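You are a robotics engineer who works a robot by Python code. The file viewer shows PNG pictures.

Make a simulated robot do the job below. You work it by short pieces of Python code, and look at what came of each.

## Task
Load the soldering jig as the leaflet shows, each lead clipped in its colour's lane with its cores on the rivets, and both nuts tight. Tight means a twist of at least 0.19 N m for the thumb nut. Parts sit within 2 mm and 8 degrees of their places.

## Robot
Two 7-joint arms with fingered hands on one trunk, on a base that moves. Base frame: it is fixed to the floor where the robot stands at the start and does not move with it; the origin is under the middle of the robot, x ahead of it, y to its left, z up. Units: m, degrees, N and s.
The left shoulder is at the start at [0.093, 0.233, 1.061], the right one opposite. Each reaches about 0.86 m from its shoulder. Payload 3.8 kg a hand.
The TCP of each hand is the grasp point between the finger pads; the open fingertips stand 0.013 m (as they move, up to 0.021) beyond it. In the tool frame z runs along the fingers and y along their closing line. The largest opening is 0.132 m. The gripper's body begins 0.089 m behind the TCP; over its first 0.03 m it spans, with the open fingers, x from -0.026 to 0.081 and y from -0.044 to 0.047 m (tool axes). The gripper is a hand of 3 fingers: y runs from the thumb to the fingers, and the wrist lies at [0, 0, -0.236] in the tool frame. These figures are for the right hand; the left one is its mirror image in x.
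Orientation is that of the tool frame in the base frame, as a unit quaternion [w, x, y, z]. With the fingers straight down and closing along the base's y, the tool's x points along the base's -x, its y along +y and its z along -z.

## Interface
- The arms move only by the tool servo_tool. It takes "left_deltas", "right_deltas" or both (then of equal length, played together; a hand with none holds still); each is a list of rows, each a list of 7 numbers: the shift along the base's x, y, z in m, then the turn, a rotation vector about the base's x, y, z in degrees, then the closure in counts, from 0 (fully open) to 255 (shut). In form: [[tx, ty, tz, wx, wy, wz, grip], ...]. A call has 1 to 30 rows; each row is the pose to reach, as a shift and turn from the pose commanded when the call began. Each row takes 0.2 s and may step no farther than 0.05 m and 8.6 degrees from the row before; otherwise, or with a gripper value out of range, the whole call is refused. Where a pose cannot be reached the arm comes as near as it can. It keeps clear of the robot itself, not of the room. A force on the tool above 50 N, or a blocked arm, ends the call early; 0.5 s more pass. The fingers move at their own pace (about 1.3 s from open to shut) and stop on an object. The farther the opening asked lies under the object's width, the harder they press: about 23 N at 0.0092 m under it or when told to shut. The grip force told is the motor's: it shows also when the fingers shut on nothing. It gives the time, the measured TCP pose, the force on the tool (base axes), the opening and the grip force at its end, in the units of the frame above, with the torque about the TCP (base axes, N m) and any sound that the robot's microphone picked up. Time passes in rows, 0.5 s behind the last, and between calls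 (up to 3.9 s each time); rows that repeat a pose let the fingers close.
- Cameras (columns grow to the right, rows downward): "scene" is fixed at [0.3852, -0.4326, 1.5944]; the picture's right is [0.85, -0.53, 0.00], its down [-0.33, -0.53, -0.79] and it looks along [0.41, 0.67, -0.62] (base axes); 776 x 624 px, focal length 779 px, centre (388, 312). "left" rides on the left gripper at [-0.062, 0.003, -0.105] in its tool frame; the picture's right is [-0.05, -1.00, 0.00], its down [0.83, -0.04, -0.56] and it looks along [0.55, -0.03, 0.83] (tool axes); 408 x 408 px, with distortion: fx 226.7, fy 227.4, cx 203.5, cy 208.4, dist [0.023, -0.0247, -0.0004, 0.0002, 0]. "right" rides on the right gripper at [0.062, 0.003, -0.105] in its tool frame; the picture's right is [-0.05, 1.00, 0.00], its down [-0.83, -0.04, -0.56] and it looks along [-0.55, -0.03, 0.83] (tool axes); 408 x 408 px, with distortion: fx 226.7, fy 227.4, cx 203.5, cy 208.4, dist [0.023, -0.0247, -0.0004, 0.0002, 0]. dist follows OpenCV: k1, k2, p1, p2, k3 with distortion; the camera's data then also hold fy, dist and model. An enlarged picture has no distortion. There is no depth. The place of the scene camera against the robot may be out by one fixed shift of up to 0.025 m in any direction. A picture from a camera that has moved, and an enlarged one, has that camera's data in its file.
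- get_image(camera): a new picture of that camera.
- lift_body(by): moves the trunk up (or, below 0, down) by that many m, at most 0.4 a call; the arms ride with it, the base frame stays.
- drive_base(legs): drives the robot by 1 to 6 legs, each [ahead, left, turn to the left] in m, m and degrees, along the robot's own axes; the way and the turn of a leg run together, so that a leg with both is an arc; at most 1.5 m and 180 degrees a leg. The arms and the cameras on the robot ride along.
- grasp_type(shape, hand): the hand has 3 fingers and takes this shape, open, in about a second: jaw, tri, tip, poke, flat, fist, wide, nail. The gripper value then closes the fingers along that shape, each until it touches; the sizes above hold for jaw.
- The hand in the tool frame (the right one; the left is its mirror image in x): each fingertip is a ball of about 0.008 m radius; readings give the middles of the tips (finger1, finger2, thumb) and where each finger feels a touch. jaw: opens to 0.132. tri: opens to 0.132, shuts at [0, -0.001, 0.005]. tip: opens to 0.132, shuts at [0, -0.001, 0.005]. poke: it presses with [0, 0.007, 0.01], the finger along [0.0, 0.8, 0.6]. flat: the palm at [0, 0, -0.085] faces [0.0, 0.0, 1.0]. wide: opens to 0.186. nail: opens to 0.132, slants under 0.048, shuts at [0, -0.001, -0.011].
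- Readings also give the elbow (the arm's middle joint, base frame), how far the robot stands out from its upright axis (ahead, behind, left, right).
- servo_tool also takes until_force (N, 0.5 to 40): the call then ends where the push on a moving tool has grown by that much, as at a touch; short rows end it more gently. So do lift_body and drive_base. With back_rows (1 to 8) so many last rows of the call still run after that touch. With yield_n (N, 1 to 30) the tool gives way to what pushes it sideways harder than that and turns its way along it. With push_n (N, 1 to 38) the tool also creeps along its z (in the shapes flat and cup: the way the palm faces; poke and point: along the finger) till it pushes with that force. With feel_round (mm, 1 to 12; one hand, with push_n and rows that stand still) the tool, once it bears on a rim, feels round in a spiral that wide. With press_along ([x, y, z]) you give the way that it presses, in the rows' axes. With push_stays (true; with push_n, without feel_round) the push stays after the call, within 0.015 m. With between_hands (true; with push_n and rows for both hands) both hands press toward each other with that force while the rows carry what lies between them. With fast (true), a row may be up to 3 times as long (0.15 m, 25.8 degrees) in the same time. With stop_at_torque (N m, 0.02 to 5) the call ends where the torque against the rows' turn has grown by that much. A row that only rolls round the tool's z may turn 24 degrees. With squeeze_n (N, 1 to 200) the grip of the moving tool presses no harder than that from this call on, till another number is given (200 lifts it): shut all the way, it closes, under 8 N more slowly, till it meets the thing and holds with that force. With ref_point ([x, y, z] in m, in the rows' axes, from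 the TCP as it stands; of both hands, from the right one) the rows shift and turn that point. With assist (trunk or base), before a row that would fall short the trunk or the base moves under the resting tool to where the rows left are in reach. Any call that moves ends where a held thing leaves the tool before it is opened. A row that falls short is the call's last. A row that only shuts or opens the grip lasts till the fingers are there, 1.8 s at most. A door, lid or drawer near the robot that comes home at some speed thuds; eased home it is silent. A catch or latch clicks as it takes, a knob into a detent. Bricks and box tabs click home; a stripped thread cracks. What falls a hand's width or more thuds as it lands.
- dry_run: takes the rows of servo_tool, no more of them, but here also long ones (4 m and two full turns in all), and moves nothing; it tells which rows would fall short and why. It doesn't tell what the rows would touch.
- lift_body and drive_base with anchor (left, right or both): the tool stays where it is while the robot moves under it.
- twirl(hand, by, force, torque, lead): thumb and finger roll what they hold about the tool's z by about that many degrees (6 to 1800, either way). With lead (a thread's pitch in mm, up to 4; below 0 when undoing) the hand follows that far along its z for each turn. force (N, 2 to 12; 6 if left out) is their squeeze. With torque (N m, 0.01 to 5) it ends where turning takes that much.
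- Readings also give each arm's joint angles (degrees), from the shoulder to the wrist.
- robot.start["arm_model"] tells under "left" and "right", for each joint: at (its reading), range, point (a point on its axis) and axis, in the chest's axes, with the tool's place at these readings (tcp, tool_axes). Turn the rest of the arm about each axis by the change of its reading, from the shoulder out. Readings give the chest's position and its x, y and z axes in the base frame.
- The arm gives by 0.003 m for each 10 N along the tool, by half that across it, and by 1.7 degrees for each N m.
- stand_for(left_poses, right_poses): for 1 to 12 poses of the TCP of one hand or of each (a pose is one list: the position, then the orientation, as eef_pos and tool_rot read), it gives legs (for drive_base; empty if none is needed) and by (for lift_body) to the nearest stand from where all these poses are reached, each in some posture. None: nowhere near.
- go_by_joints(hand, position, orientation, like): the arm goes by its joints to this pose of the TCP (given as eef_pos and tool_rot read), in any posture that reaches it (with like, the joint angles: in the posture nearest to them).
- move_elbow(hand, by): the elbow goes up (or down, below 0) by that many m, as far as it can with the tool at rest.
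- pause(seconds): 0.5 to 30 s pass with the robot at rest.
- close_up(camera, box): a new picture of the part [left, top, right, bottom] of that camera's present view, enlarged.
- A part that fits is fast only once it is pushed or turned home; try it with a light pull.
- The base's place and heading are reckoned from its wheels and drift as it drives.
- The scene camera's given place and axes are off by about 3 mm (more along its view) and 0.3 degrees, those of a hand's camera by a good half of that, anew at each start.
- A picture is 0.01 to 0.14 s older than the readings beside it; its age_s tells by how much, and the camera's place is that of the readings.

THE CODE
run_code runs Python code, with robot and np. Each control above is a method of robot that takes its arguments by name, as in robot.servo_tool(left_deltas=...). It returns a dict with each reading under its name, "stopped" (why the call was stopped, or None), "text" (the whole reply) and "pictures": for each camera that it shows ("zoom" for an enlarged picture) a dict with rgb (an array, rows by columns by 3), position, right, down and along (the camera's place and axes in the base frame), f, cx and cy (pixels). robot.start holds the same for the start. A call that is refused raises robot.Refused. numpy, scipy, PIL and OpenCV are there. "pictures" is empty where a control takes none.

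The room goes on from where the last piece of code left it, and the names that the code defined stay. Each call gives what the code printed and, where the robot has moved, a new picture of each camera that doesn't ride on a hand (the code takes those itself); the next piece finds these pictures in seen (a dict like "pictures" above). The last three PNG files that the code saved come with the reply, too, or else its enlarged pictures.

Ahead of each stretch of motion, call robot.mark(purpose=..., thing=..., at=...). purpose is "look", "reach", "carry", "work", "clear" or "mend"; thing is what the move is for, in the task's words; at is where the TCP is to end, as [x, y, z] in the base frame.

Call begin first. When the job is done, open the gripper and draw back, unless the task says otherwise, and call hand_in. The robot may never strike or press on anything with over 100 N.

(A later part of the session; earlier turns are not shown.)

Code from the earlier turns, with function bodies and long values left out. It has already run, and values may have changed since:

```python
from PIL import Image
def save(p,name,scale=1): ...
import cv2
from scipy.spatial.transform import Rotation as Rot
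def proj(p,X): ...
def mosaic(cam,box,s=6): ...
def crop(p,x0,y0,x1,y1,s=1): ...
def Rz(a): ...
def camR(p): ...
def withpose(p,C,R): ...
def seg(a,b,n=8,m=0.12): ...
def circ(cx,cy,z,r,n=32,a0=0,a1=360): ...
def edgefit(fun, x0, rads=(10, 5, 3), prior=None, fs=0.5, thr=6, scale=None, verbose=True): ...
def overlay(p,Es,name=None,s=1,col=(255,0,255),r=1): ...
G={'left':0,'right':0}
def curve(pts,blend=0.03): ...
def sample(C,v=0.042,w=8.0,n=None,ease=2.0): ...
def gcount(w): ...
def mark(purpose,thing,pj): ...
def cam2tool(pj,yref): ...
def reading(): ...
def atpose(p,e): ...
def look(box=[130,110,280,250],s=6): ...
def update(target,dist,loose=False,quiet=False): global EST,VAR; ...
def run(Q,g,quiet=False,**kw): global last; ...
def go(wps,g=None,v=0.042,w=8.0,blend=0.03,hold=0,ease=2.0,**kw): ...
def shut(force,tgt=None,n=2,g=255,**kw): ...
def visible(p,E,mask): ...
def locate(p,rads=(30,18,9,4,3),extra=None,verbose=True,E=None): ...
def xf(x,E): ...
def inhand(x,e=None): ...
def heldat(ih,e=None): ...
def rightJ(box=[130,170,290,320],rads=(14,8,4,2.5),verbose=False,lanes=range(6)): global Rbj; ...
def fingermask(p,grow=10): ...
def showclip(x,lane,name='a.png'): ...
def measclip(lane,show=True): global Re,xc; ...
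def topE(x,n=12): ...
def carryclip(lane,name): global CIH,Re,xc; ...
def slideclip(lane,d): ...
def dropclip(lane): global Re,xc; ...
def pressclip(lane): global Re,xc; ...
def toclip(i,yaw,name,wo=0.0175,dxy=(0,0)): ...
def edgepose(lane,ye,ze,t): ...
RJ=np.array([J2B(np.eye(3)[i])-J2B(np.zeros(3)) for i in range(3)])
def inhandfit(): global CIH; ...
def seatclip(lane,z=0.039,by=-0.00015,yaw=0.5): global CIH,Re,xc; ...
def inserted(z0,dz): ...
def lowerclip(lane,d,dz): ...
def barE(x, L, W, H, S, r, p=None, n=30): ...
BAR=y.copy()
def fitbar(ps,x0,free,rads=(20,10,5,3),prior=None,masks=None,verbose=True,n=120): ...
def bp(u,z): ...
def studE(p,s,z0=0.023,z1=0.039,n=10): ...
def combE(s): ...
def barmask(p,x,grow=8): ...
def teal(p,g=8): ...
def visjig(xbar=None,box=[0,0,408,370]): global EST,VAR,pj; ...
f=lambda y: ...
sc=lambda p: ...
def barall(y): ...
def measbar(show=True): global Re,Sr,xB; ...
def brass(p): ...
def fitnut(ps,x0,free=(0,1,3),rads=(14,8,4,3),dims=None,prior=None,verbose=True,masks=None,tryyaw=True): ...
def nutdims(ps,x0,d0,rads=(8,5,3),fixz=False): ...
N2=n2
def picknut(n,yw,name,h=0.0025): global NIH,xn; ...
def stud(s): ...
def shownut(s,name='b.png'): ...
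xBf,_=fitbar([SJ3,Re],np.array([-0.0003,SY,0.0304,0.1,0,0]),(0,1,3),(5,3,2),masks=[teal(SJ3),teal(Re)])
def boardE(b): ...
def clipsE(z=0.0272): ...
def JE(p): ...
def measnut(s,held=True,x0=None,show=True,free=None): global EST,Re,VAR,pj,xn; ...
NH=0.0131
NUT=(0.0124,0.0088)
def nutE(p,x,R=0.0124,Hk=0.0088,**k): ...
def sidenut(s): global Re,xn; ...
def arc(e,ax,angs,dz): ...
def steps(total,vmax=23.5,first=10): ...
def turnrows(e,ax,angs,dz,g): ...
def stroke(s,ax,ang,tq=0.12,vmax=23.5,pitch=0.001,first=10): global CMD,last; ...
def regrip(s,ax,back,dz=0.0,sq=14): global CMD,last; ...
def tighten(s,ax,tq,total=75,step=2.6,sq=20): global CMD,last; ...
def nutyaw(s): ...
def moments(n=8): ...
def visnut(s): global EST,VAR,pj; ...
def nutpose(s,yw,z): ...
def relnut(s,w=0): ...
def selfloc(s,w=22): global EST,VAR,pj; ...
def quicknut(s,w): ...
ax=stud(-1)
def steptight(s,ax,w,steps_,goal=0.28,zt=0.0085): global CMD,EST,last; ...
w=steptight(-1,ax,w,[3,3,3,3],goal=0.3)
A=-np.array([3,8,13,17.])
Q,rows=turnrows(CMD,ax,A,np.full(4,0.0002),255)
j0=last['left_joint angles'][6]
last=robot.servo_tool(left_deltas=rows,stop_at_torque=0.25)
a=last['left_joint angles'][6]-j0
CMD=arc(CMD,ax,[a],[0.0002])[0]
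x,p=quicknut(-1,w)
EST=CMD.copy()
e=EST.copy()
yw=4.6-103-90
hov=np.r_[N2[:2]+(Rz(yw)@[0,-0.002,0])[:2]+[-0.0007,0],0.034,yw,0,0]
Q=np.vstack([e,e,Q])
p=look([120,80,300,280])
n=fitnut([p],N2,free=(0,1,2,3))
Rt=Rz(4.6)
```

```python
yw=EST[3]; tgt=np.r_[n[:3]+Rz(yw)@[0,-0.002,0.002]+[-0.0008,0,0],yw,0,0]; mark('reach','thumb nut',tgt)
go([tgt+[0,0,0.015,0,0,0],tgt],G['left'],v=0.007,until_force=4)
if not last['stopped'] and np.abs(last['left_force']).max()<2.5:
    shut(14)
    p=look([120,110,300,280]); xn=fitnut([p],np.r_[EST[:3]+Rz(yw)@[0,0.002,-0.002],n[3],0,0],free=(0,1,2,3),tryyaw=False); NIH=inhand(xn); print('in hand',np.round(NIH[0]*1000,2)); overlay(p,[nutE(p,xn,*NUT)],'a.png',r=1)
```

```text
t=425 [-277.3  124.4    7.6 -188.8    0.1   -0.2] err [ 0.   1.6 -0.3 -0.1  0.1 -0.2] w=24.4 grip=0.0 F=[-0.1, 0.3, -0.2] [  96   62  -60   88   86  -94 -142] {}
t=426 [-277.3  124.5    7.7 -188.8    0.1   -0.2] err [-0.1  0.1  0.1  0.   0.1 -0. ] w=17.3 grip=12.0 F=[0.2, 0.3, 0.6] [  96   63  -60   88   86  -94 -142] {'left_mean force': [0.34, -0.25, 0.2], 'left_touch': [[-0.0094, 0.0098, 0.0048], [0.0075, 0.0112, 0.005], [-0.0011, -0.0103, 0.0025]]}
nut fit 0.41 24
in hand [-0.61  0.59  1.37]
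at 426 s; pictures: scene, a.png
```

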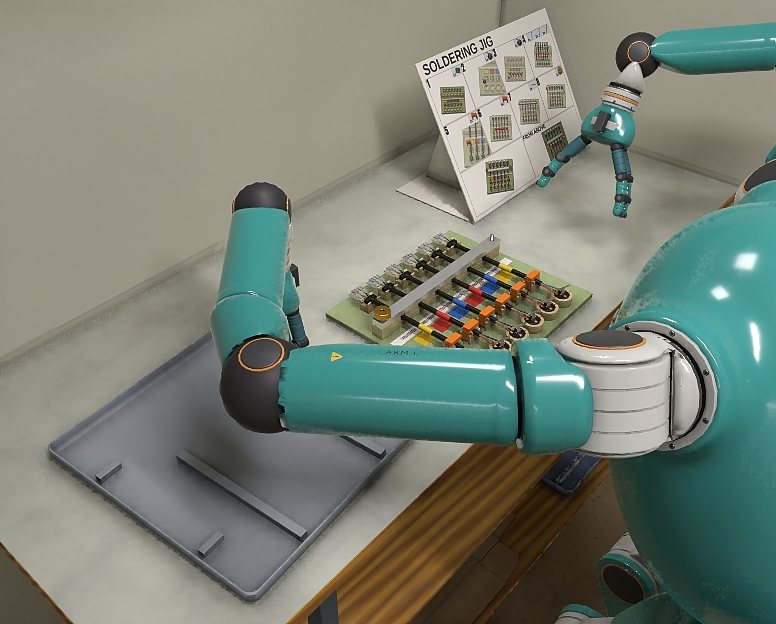

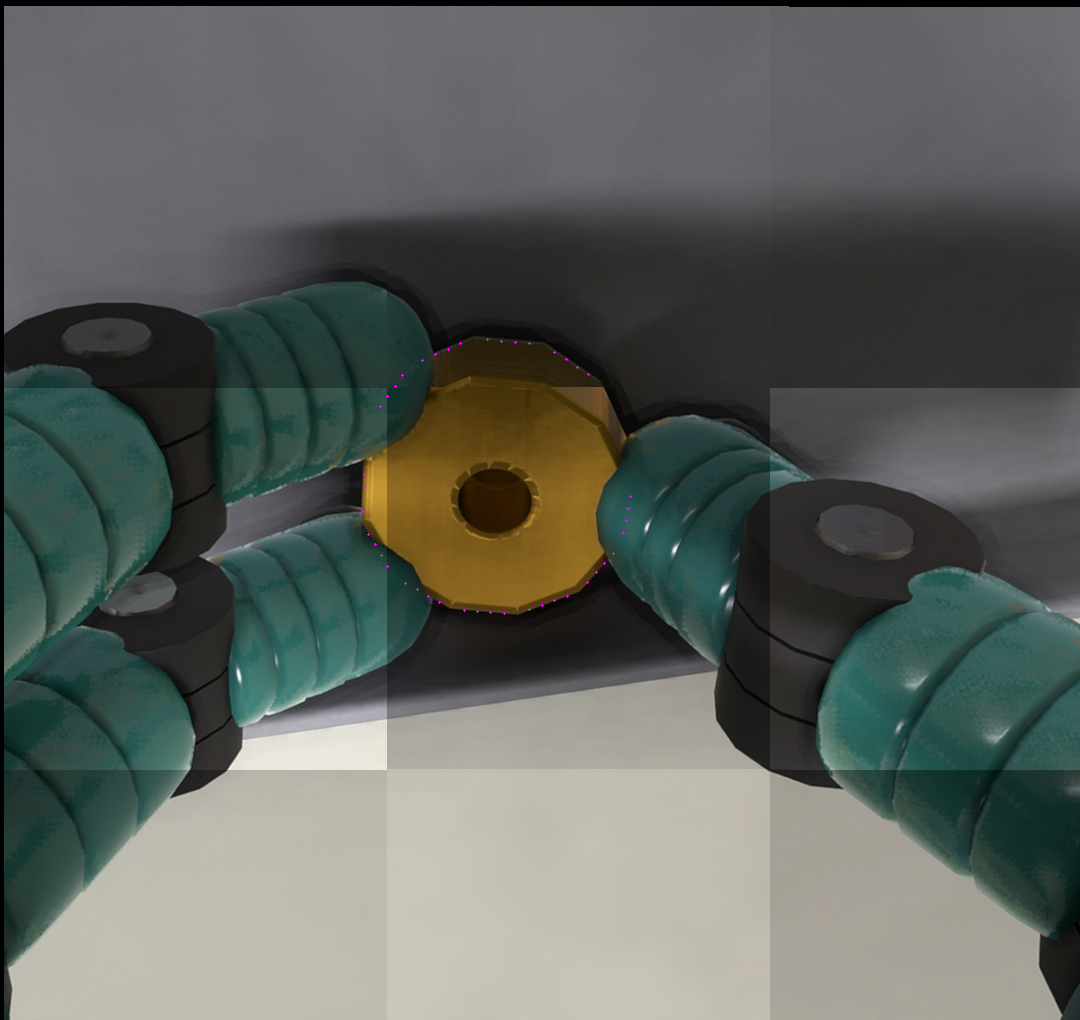

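```python
NIH=(np.array([-0.0008,0.0012,0.0022]),NIH[1]); yw=64.
hov=np.r_[stud(1)+[0,0,NH+0.003]+Rz(yw)@[NIH[0][0],-NIH[0][1],NIH[0][2]],yw,0,0]; e=EST.copy(); e[4:]=0
Q=sample(curve([e,e+[0,0,0.022,0,0,0],np.r_[e[:2],0.082,e[3],0,0],np.r_[hov[:2],0.082,hov[3:]],hov],0.02),0.035,16.0,ease=2.0)
rows=[[*map(float,RJ.T@(q[:3]-e[:3])),0,0,float(q[3]-e[3]),255] for q in Q]; print(len(Q),np.round(Q[:,3]).tolist())
print(robot.dry_run(left_deltas=rows)['text'][:400])
mark('carry','thumb nut',hov)
try:
    last=robot.servo_tool(left_deltas=rows); update(np.r_[Q[-1][:4],0,0],0.5)
    NIH=(NIH[0],inhand(np.r_[EST[:3],xn[3]+yw-e[3],0,0])[1])
    p=look([0,0,408,370]); Image.fromarray(p['rgb']).resize((1224,1110)).save('a.png')
    Re,dx=rightJ([80,160,290,335]); xn=heldat(NIH); shownut(1)
except robot.Refused as ex: print(ex)
```

```text
21 [-189.0, -189.0, -187.0, -172.0, -157.0, -142.0, -127.0, -111.0, -96.0, -81.0, -66.0, -50.0, -35.0, -20.0, -5.0, 11.0, 26.0, 41.0, 56.0, 64.0, 64.0]
every row is in reach
left fingertips at the last pose, as now bent (base frame): [[1.147, 0.408, 0.887], [1.143, 0.384, 0.887], [1.176, 0.39, 0.889]]
row 4 steps farther than a row can; nothing moved
at 426 s; pictures: scene
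```

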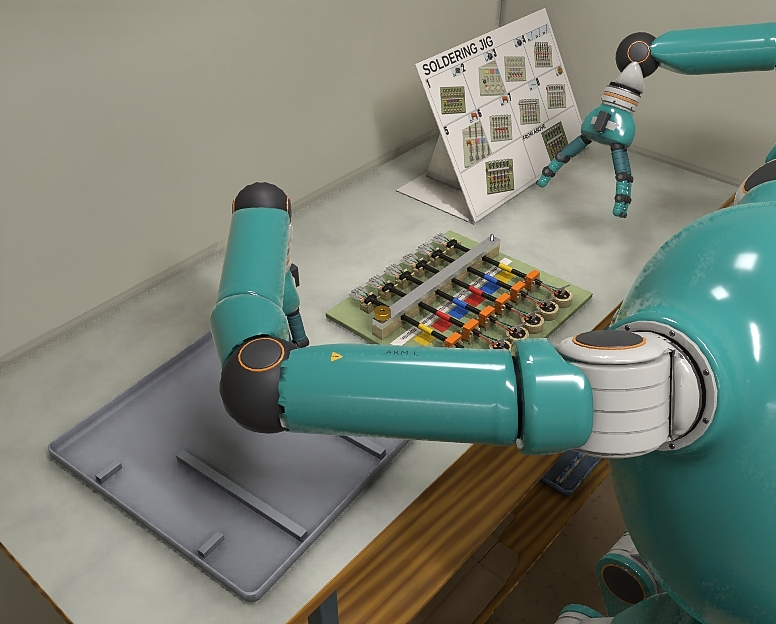

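```python
Q=sample(curve([e,e+[0,0,0.022,0,0,0],np.r_[e[:2],0.085,e[3],0,0],np.r_[hov[:2],0.085,hov[3:]],hov],0.02),0.03,13.0,ease=2.5)
rows=[[*map(float,RJ.T@(q[:3]-e[:3])),0,0,float(q[3]-e[3]),255] for q in Q]; print(len(Q),np.round(Q[:5,2]*1000),np.round(Q[-4:,:3]*1000).tolist())
mark('carry','thumb nut',hov)
last=robot.servo_tool(left_deltas=rows,fast=True); update(np.r_[Q[-1][:4],0,0],0.5)
NIH=(NIH[0],inhand(np.r_[EST[:3],xn[3]+yw-e[3],0,0])[1])
p=look([0,0,408,370]); Image.fromarray(p['rgb']).resize((1224,1110)).save('a.png')
Re,dx=rightJ([80,160,290,335]); xn=heldat(NIH); shownut(1)
```

```text
25 [14. 32. 60. 84. 85.] [[117.0, 47.0, 85.0], [137.0, 43.0, 82.0], [141.0, 42.0, 65.0], [141.0, 42.0, 60.0]]
t=431 [139.8  41.3  59.2  63.7  -0.1  -0.1] err [-1.  -1.2 -0.5 -0.3 -0.1 -0.2] w=16.7 grip=14.1 F=[-0.2, 0.4, 0.0] [122   3 -64  50  84 -98 136] {'left_touch': [[-0.0096, 0.011, 0.0055], [0.0068, 0.0112, 0.0056], [-0.0016, -0.0101, 0.0041]]}
at 431 s; pictures: scene, a.png, b.png
```

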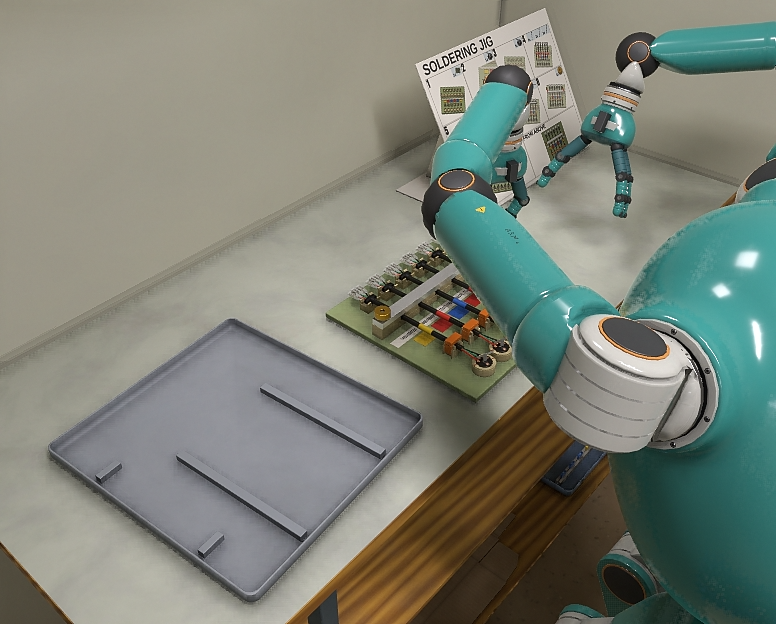

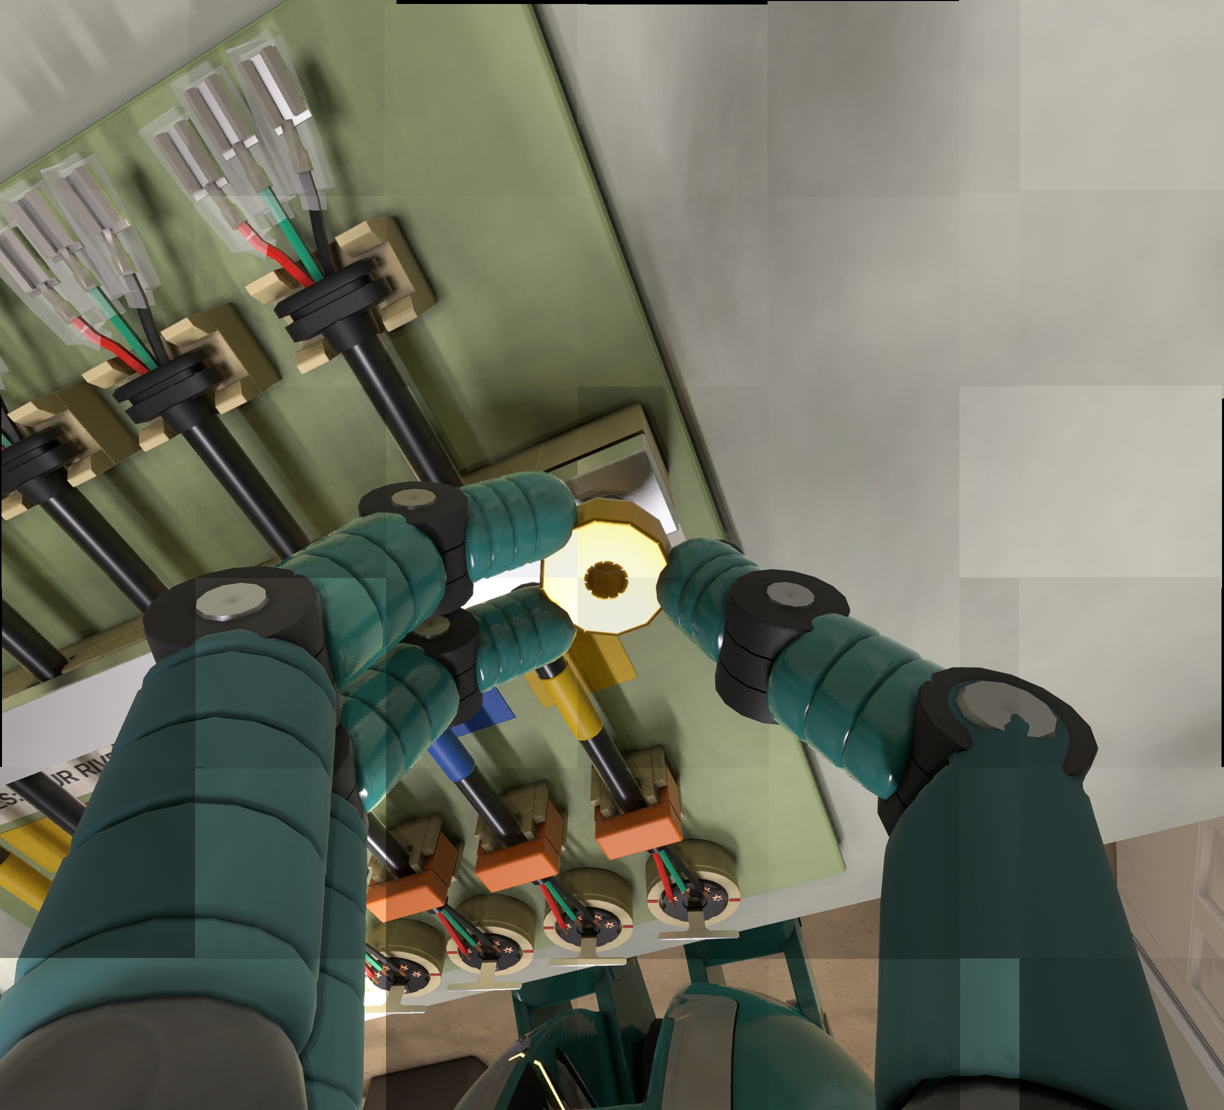

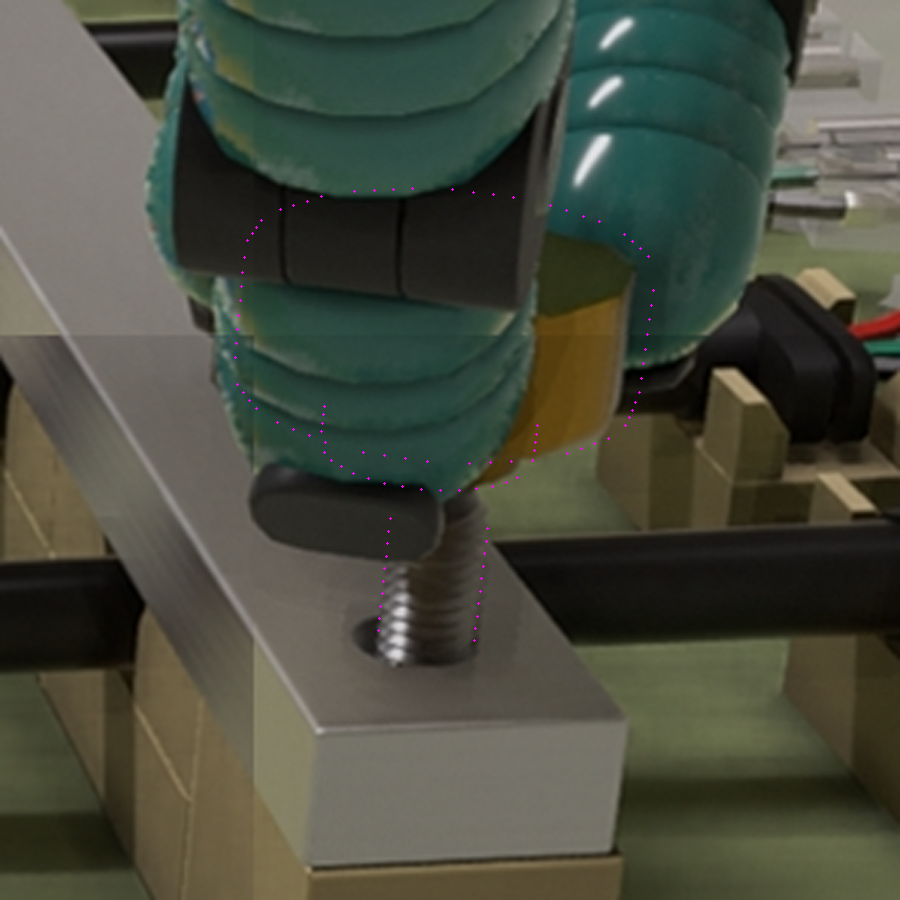

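```python
Sl=sc(mosaic('scene',[360,270,470,345],6))
def nutmask(p,X,r=0.02):
    m=np.zeros(p['rgb'].shape[:2],np.uint8); uv=proj(p,X); cv2.circle(m,(int(uv[0]),int(uv[1])),int(r*p['f']/((X-p['position'])@p['along'])),1,-1); return m>0
xBf,_=fitbar([Sl,Re],xBf,(0,1,3),(8,5,3,2),masks=[teal(Sl)|nutmask(Sl,stud(-1)),teal(Re)|nutmask(Re,stud(-1))|nutmask(Re,stud(1)+[0,0,0.006],0.016)]); print('bar',np.round(xBf*[1000,1000,1000,1,1,1],2))
m=nutmask(p,heldat(NIH)[:3]-[0,0,0.004],0.0165); E=np.vstack([JE(p),clipsE()])
pj=locate(p,(20,14,8,5,3),extra=m,E=E); ev=cam2tool(pj,EST[3]); print('vision diff',np.round((ev-EST)*[1000,1000,1000,1,1,1],2))
if np.abs(ev-EST)[:3].max()<0.003: EST=ev; VAR=np.array([1e-4]*3+[0.05]*3)**2
xn=fitnut([pj,Re],heldat(NIH),free=(0,1,2,3),rads=(16,10,6,4,3)); print('nut top',np.round((xn[:3]-stud(1))*1000,2),np.round(xn[3:],1),'in hand',np.round(inhand(xn)[0]*1000,2))
a=overlay(pj,[nutE(pj,xn,*NUT),visible(pj,E,m|fingermask(pj))],r=2); a.resize((a.width//2,a.height//2)).save('a.png'); shownut(1)
uv=proj(pj,xn[:3]).astype(int); c=crop(pj,uv[0]-200,uv[1]-320,uv[0]+200,uv[1]+180,2); overlay(c,[nutE(c,xn,*NUT),xf(xn,circ(0,0,0,0.0035,24)),barE(xBf,*BAR[4:7],0.28,BAR[7],c,n=200)],'c.png',r=1)
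```

```text
edges 461 inliers 460 med 0.31
bar [-0.43 43.02 30.4  -0.07  0.    0.  ]
edges 300 inliers 210 med 0.6
vision diff [-0.9  -0.91 -2.37  0.19 -0.39  0.12]
nut fit 1.07 48
nut top [-1.63 -2.34 13.65] [-74.   -0.4   0.1] in hand [-0.54  0.89  1.86]
at 431 s; pictures: a.png, b.png, c.png
```

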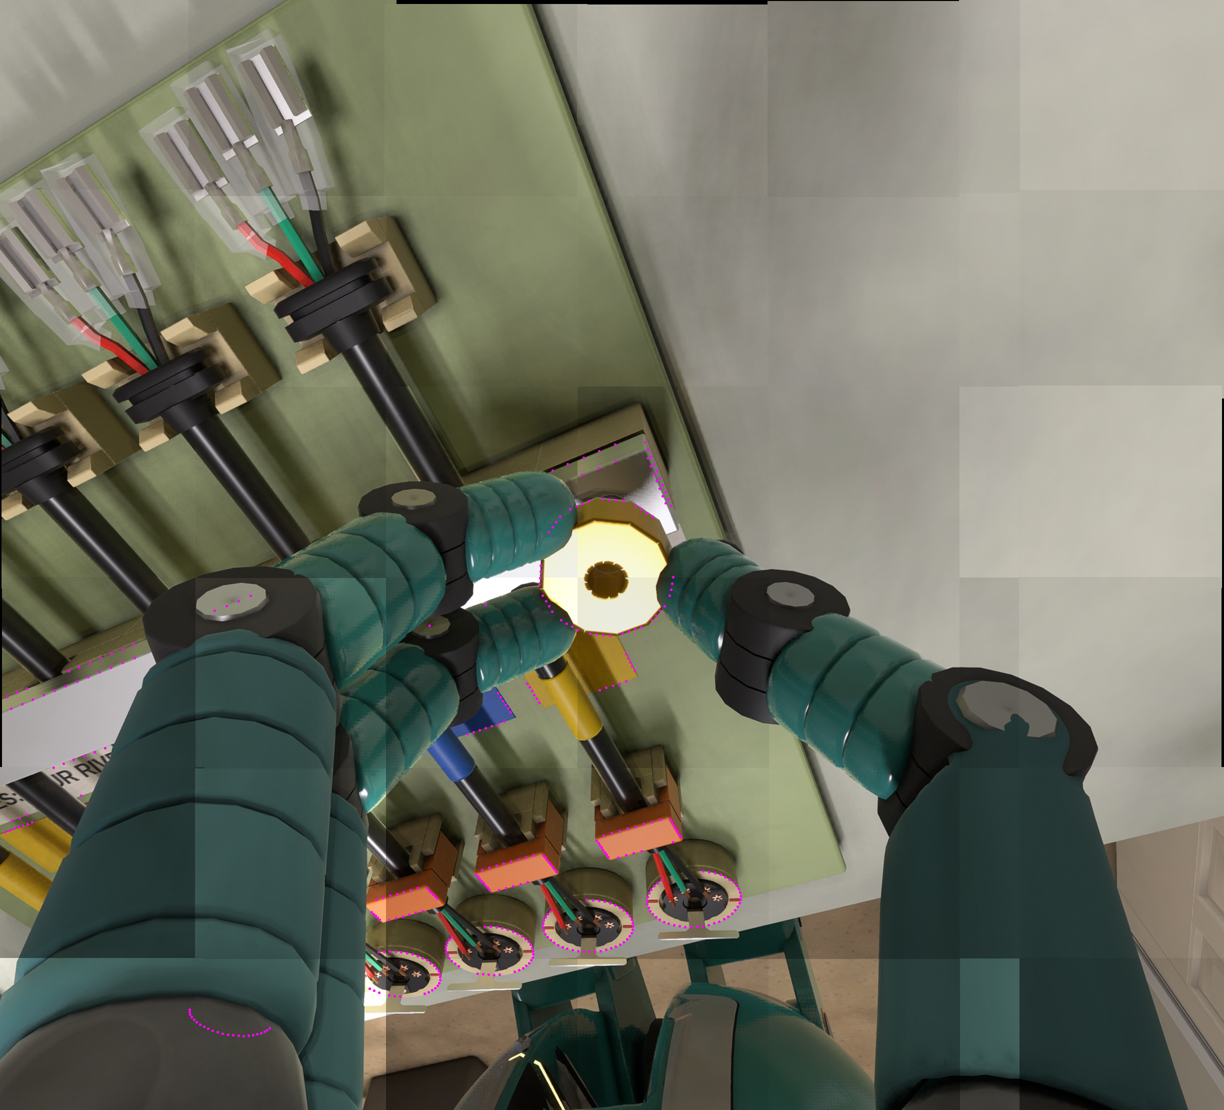

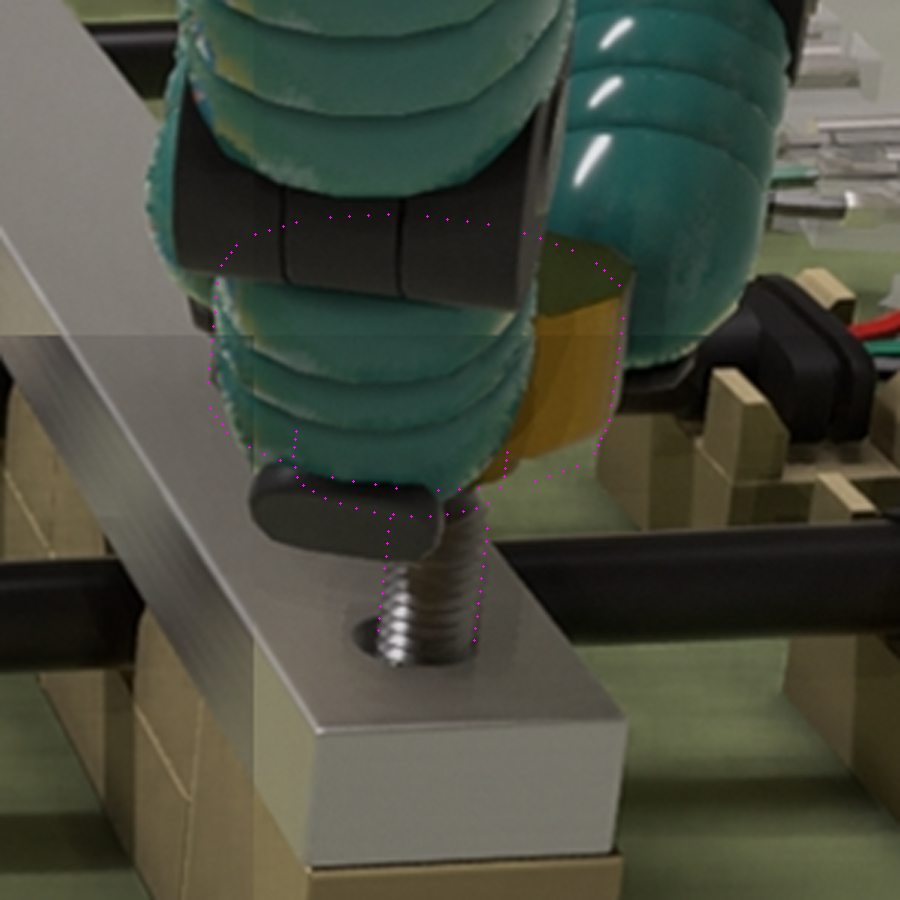

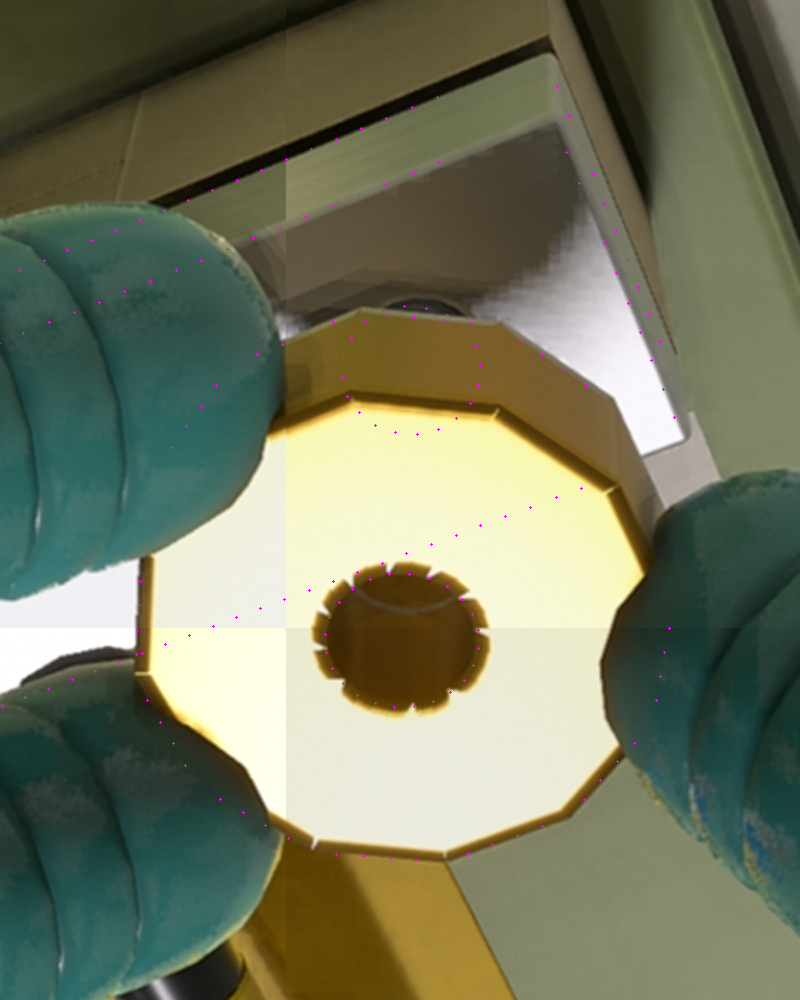

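```python
def locate2(p,E,m,rads=(20,12,8,5,3),prior=(.003,.003,1e-5,1e-4,1e-4,.002)):
    E=visible(p,E,m|fingermask(p)); pv=np.array(p['position'])+0.13*np.array(p['along']); Cp=np.array(p['position'])
    def mv(x):
        Rr=Rot.from_rotvec(x[3:]).as_matrix(); return withpose(p,pv+x[:3]+Rr@(Cp-pv),Rr@camR(p))
    return mv(edgefit(lambda x:[(mv(x),E)],np.zeros(6),rads,np.array(prior))),E
E=np.vstack([JE(p),barE(xBf,*BAR[4:7],0.28,BAR[7],p,n=400)])
for dz in (0,-0.0007):
    q=withpose(p,np.array(p['position'])+[0,0,dz],camR(p)); pj,Ev=locate2(q,E,m); ev=cam2tool(pj,EST[3]); print(np.round(ev*[1000,1000,1000,1,1,1],2))
    xn=fitnut([pj,Re],np.r_[ev[:3]+Rz(ev[3])@[0.0006,0.001,-0.002],-74,0,0],free=(0,1,2,3),rads=(10,6,4,3),tryyaw=False); print('nut top',np.round((xn[:3]-stud(1))*1000,2),np.round(xn[3:],1),'in hand',np.round(inhand(xn,ev)[0]*1000,2))
shownut(1); uv=proj(pj,xn[:3]).astype(int); c=crop(pj,uv[0]-200,uv[1]-370,uv[0]+200,uv[1]+180,2); overlay(c,[nutE(c,xn,*NUT),xf(xn,circ(0,0,0,0.0035,24)),barE(xBf,*BAR[4:7],0.28,BAR[7],c,n=200),combE(1)],'c.png',r=1)
```

```text
edges 362 inliers 310 med 0.25
[139.12  40.79  59.23  63.96   0.07  -0.13]
nut fit 1.31 71
nut top [-1.68 -3.22 13.07] [-73.9   0.    0. ] in hand [0.75 0.54 4.86]
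edges 400 inliers 267 med 0.45
[138.96  40.94  58.5   64.02  -0.14  -0.09]
nut fit 1.37 82
nut top [-1.83 -3.08 12.41] [-73.9   0.    0. ] in hand [0.73 0.54 4.79]
at 431 s; pictures: b.png, c.png
```

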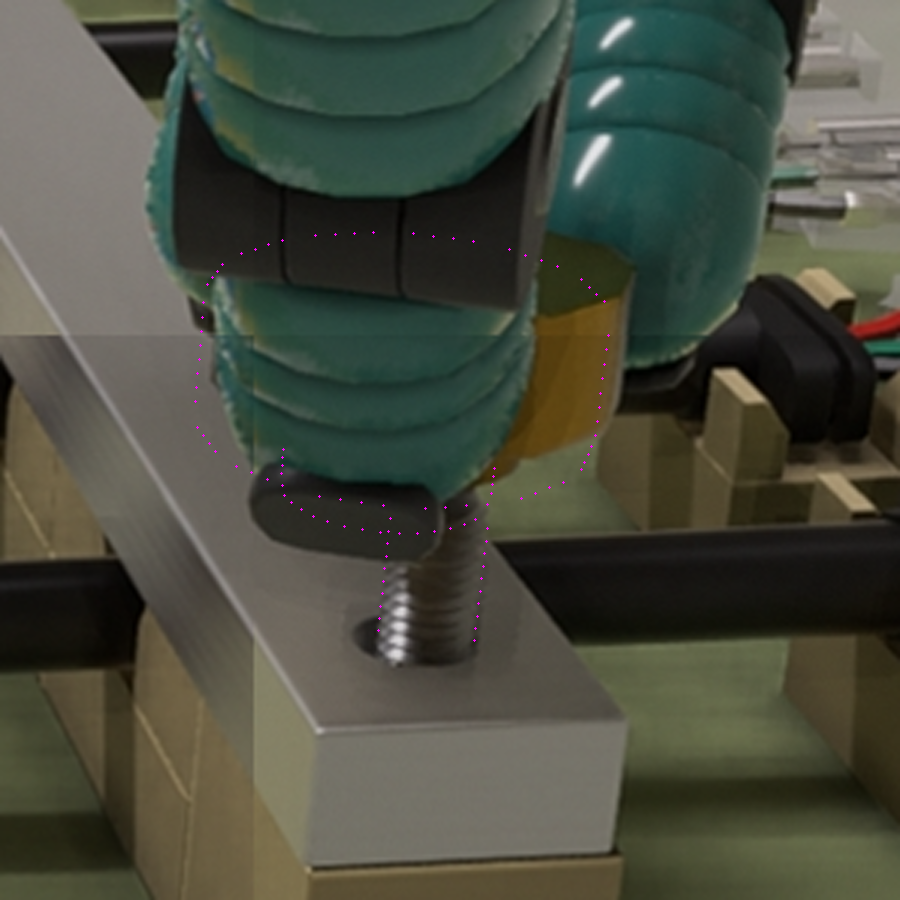

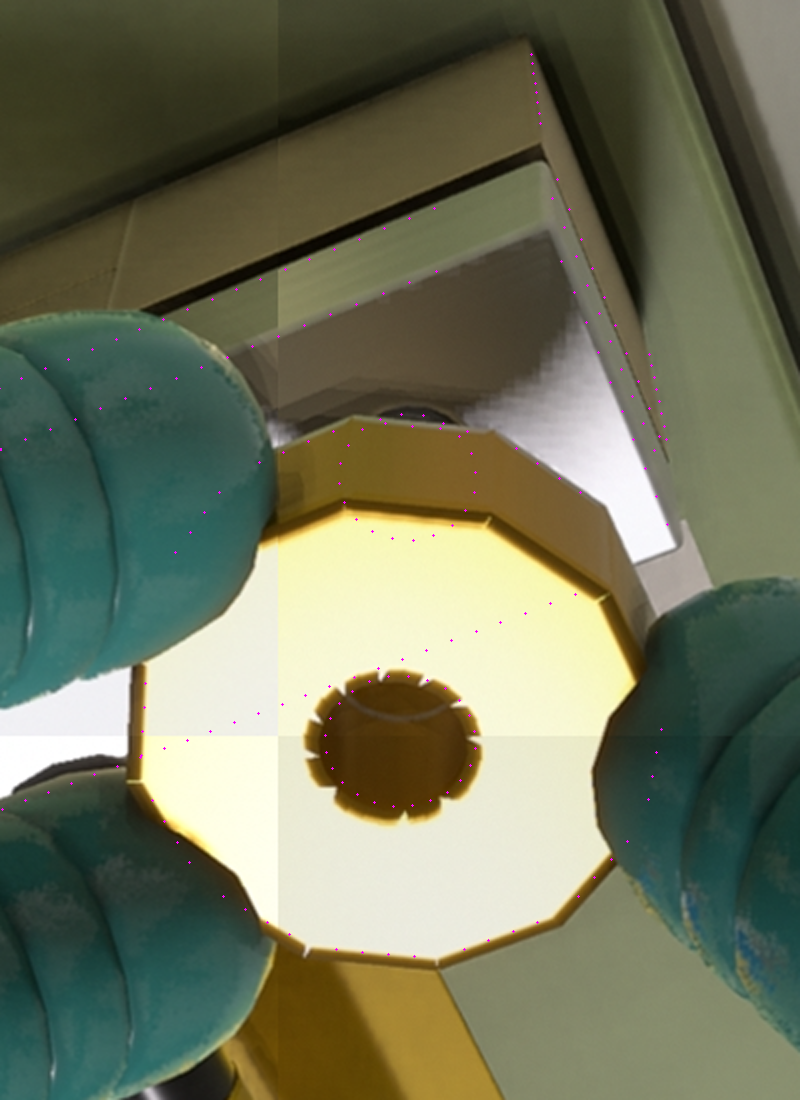

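```python
import inspect
EST=np.array([0.13912,0.04079,0.05923,63.96,0.07,-0.13]); VAR=np.array([2e-4]*3+[0.05]*3)**2
print(np.round(reading()*[1000,1000,1000,1,1,1],2), np.round(xn*[1000,1000,1000,1,1,1],2))
sidenut(1)
p=look([0,0,408,370])
from PIL import Image
Image.fromarray(p['rgb']).save('a.png')
save(sc(mosaic('scene',[320,225,600,400],6)),'c.png')
print(last['text'][:1500])
```

```text
[139.71  41.16  59.15  63.71  -0.14  -0.15] [138.17  40.5   53.71 -73.89   0.     0.  ]
nut top [ 0.    0.2  16.81] TCP above 1.12
time_s: 431.2
left_eef_pos: [1.1596, 0.3932, 0.8909]
left_tool_rot: [0.0, -0.636, 0.771, -0.002]
left_force: [-0.2, 0.4, 0.0]
left_moment: [0.01, 0.03, 0.01]
left_grip_width: 0.0167
left_grasp_force: 14.1
left_shape: tip
left_fingertips: [[-0.012, 0.0152, 0.0047], [0.0112, 0.0153, 0.0042], [0.0006, -0.0161, 0.0038]]
left_touch: [[-0.0096, 0.011, 0.0055], [0.0068, 0.0112, 0.0056], [-0.0016, -0.0101, 0.0041]]
left_joint angles: [121.7, 3.4, -64.1, 50.5, 83.8, -97.7, 136.1]
left_elbow: [0.9262, 0.2091, 1.0915]
right_eef_pos: [1.309, 0.3493, 0.9252]
right_tool_rot: [0.034, 0.957, 0.129, -0.259]
right_force: [-0.2, 0.5, -0.1]
right_moment: [0.03, 0.0, 0.02]
right_grip_width: 0.1317
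right_grasp_force: 0.1
right_shape: jaw
right_fingertips: [[0.0124, 0.0737, 0.0047], [-0.0117, 0.0743, 0.0052], [-0.0002, -0.0749, 0.0037]]
right_joint angles: [74.3, 112.8, -50.7, 113.9, 135.7, -68.4, -162.5]
right_elbow: [1.5946, 0.1375, 1.1735]
left joints allow a turn about the tool's z of: [300.0, -30.0]
trunk travel left (down, up): [-0.372, 0.109]
robot x, y, heading: [1.106, -0.1283, 105.3]
stands out: [0.577, 0.28, 0.316, 0.616]
chest position: [1.0978, -0.0928, 1.0748]
chest axes: [[-0.2369, 0.8615, -0.4492], [-0.9642, -0.2651, 0.0], [-0.1191, 0.4331, 0.8934]]
at 431 s; pictures: b.png, c.png
```

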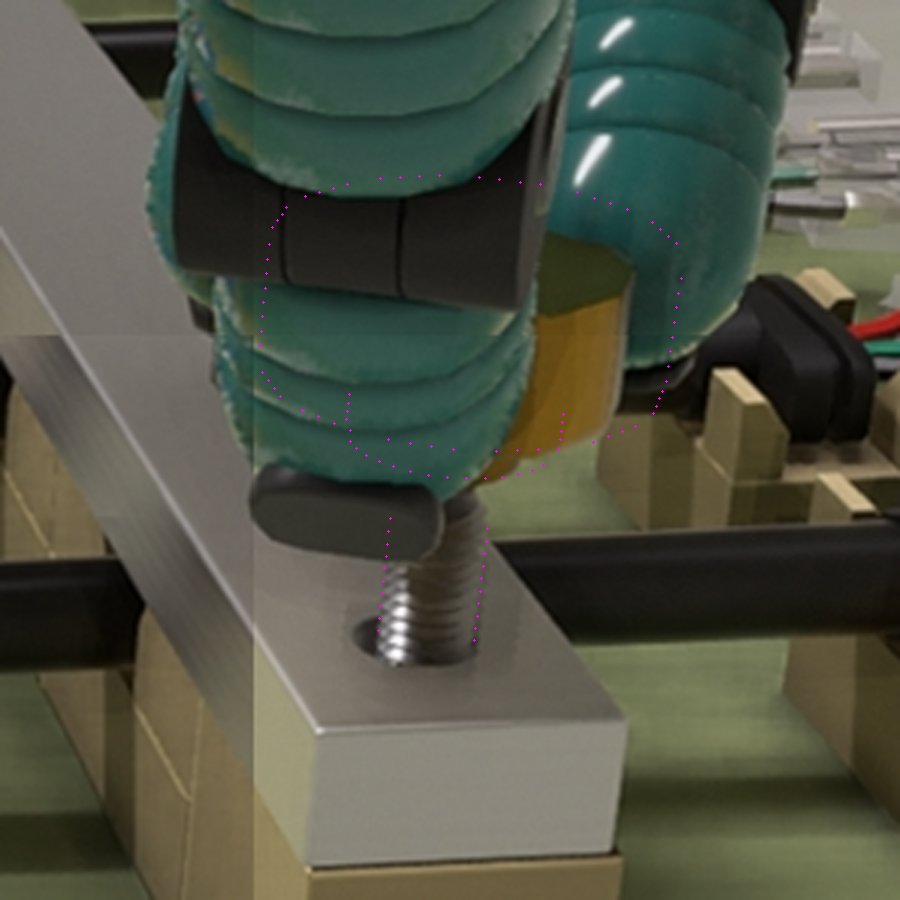

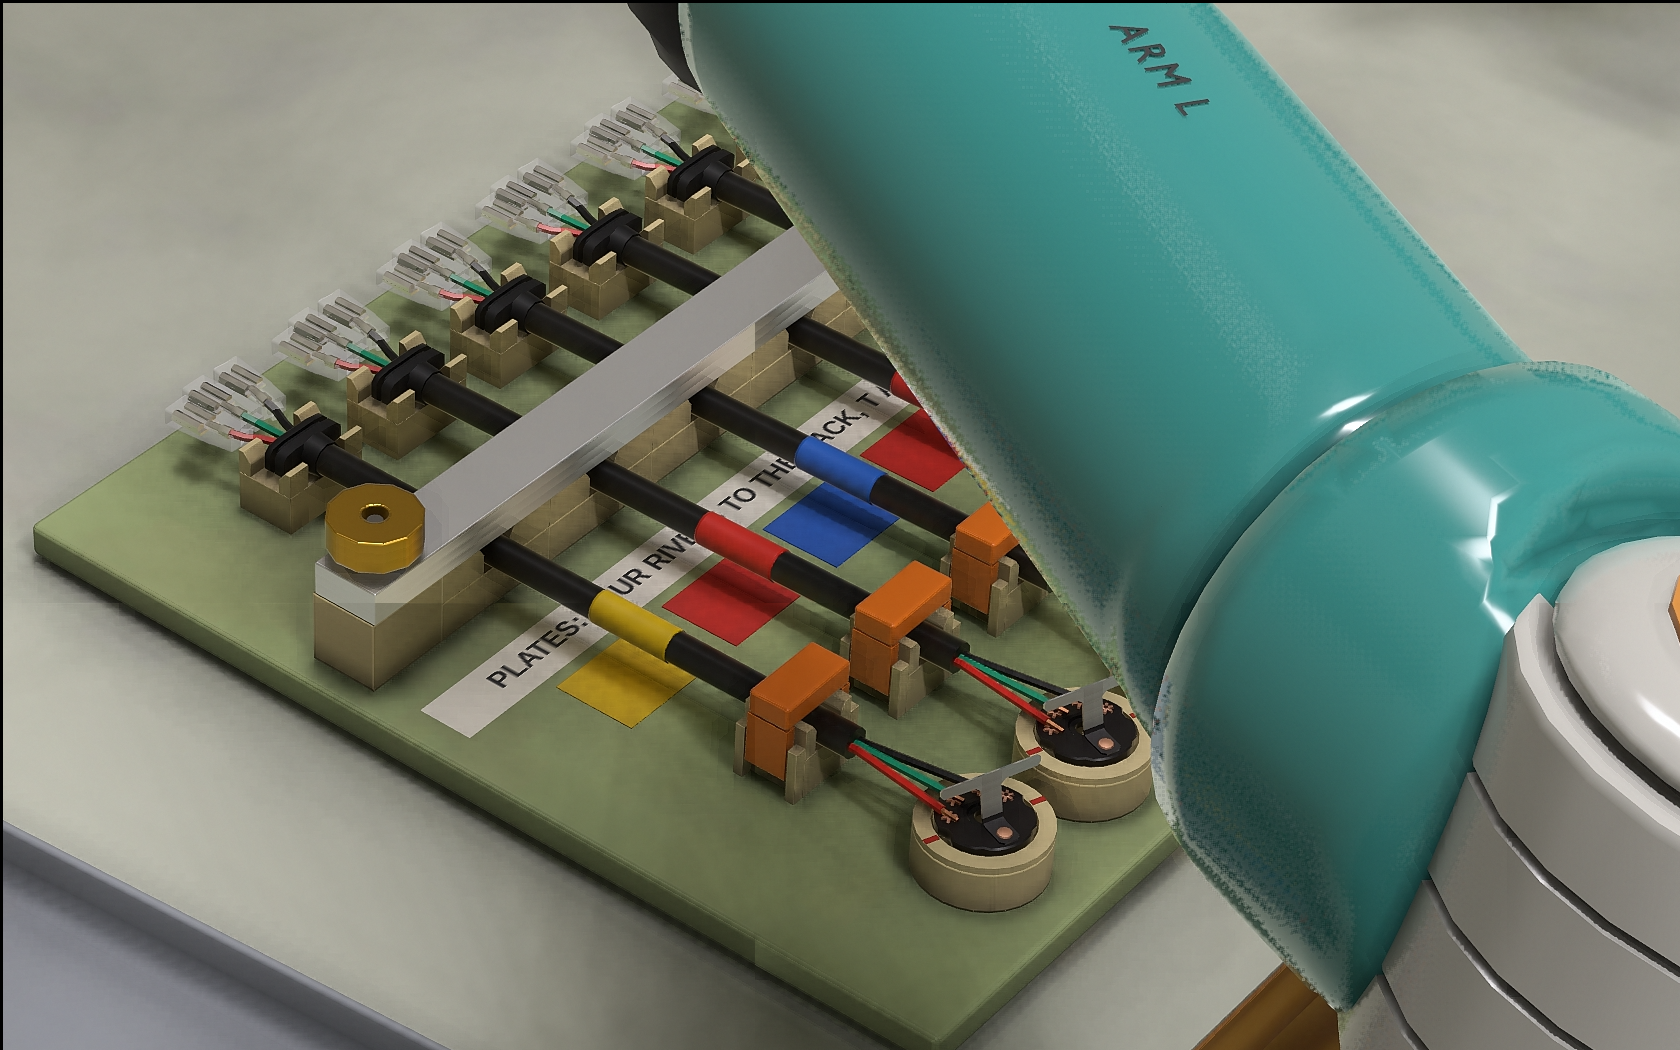

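```python
x0=np.r_[0.13858,0.04172,0.0567,-73.89,0,0]
xn=fitnut([Re],x0,free=(1,2),rads=(8,5,3),tryyaw=False,verbose=True); print(np.round((xn[:3]-stud(1))*1000,2), (EST[2]-xn[2])*1000); shownut(1,'b.png')
xn=x0.copy(); shownut(1,'c.png')
c=look([100,90,310,300]); c=atpose(c,EST); overlay(c,[nutE(c,x0,*NUT)],r=1).save('a.png')
```

```text
nut fit 1.03 17
[-1.42 -2.42 15.44] 2.492318857835178
at 431 s; pictures: b.png, c.png, a.png
```

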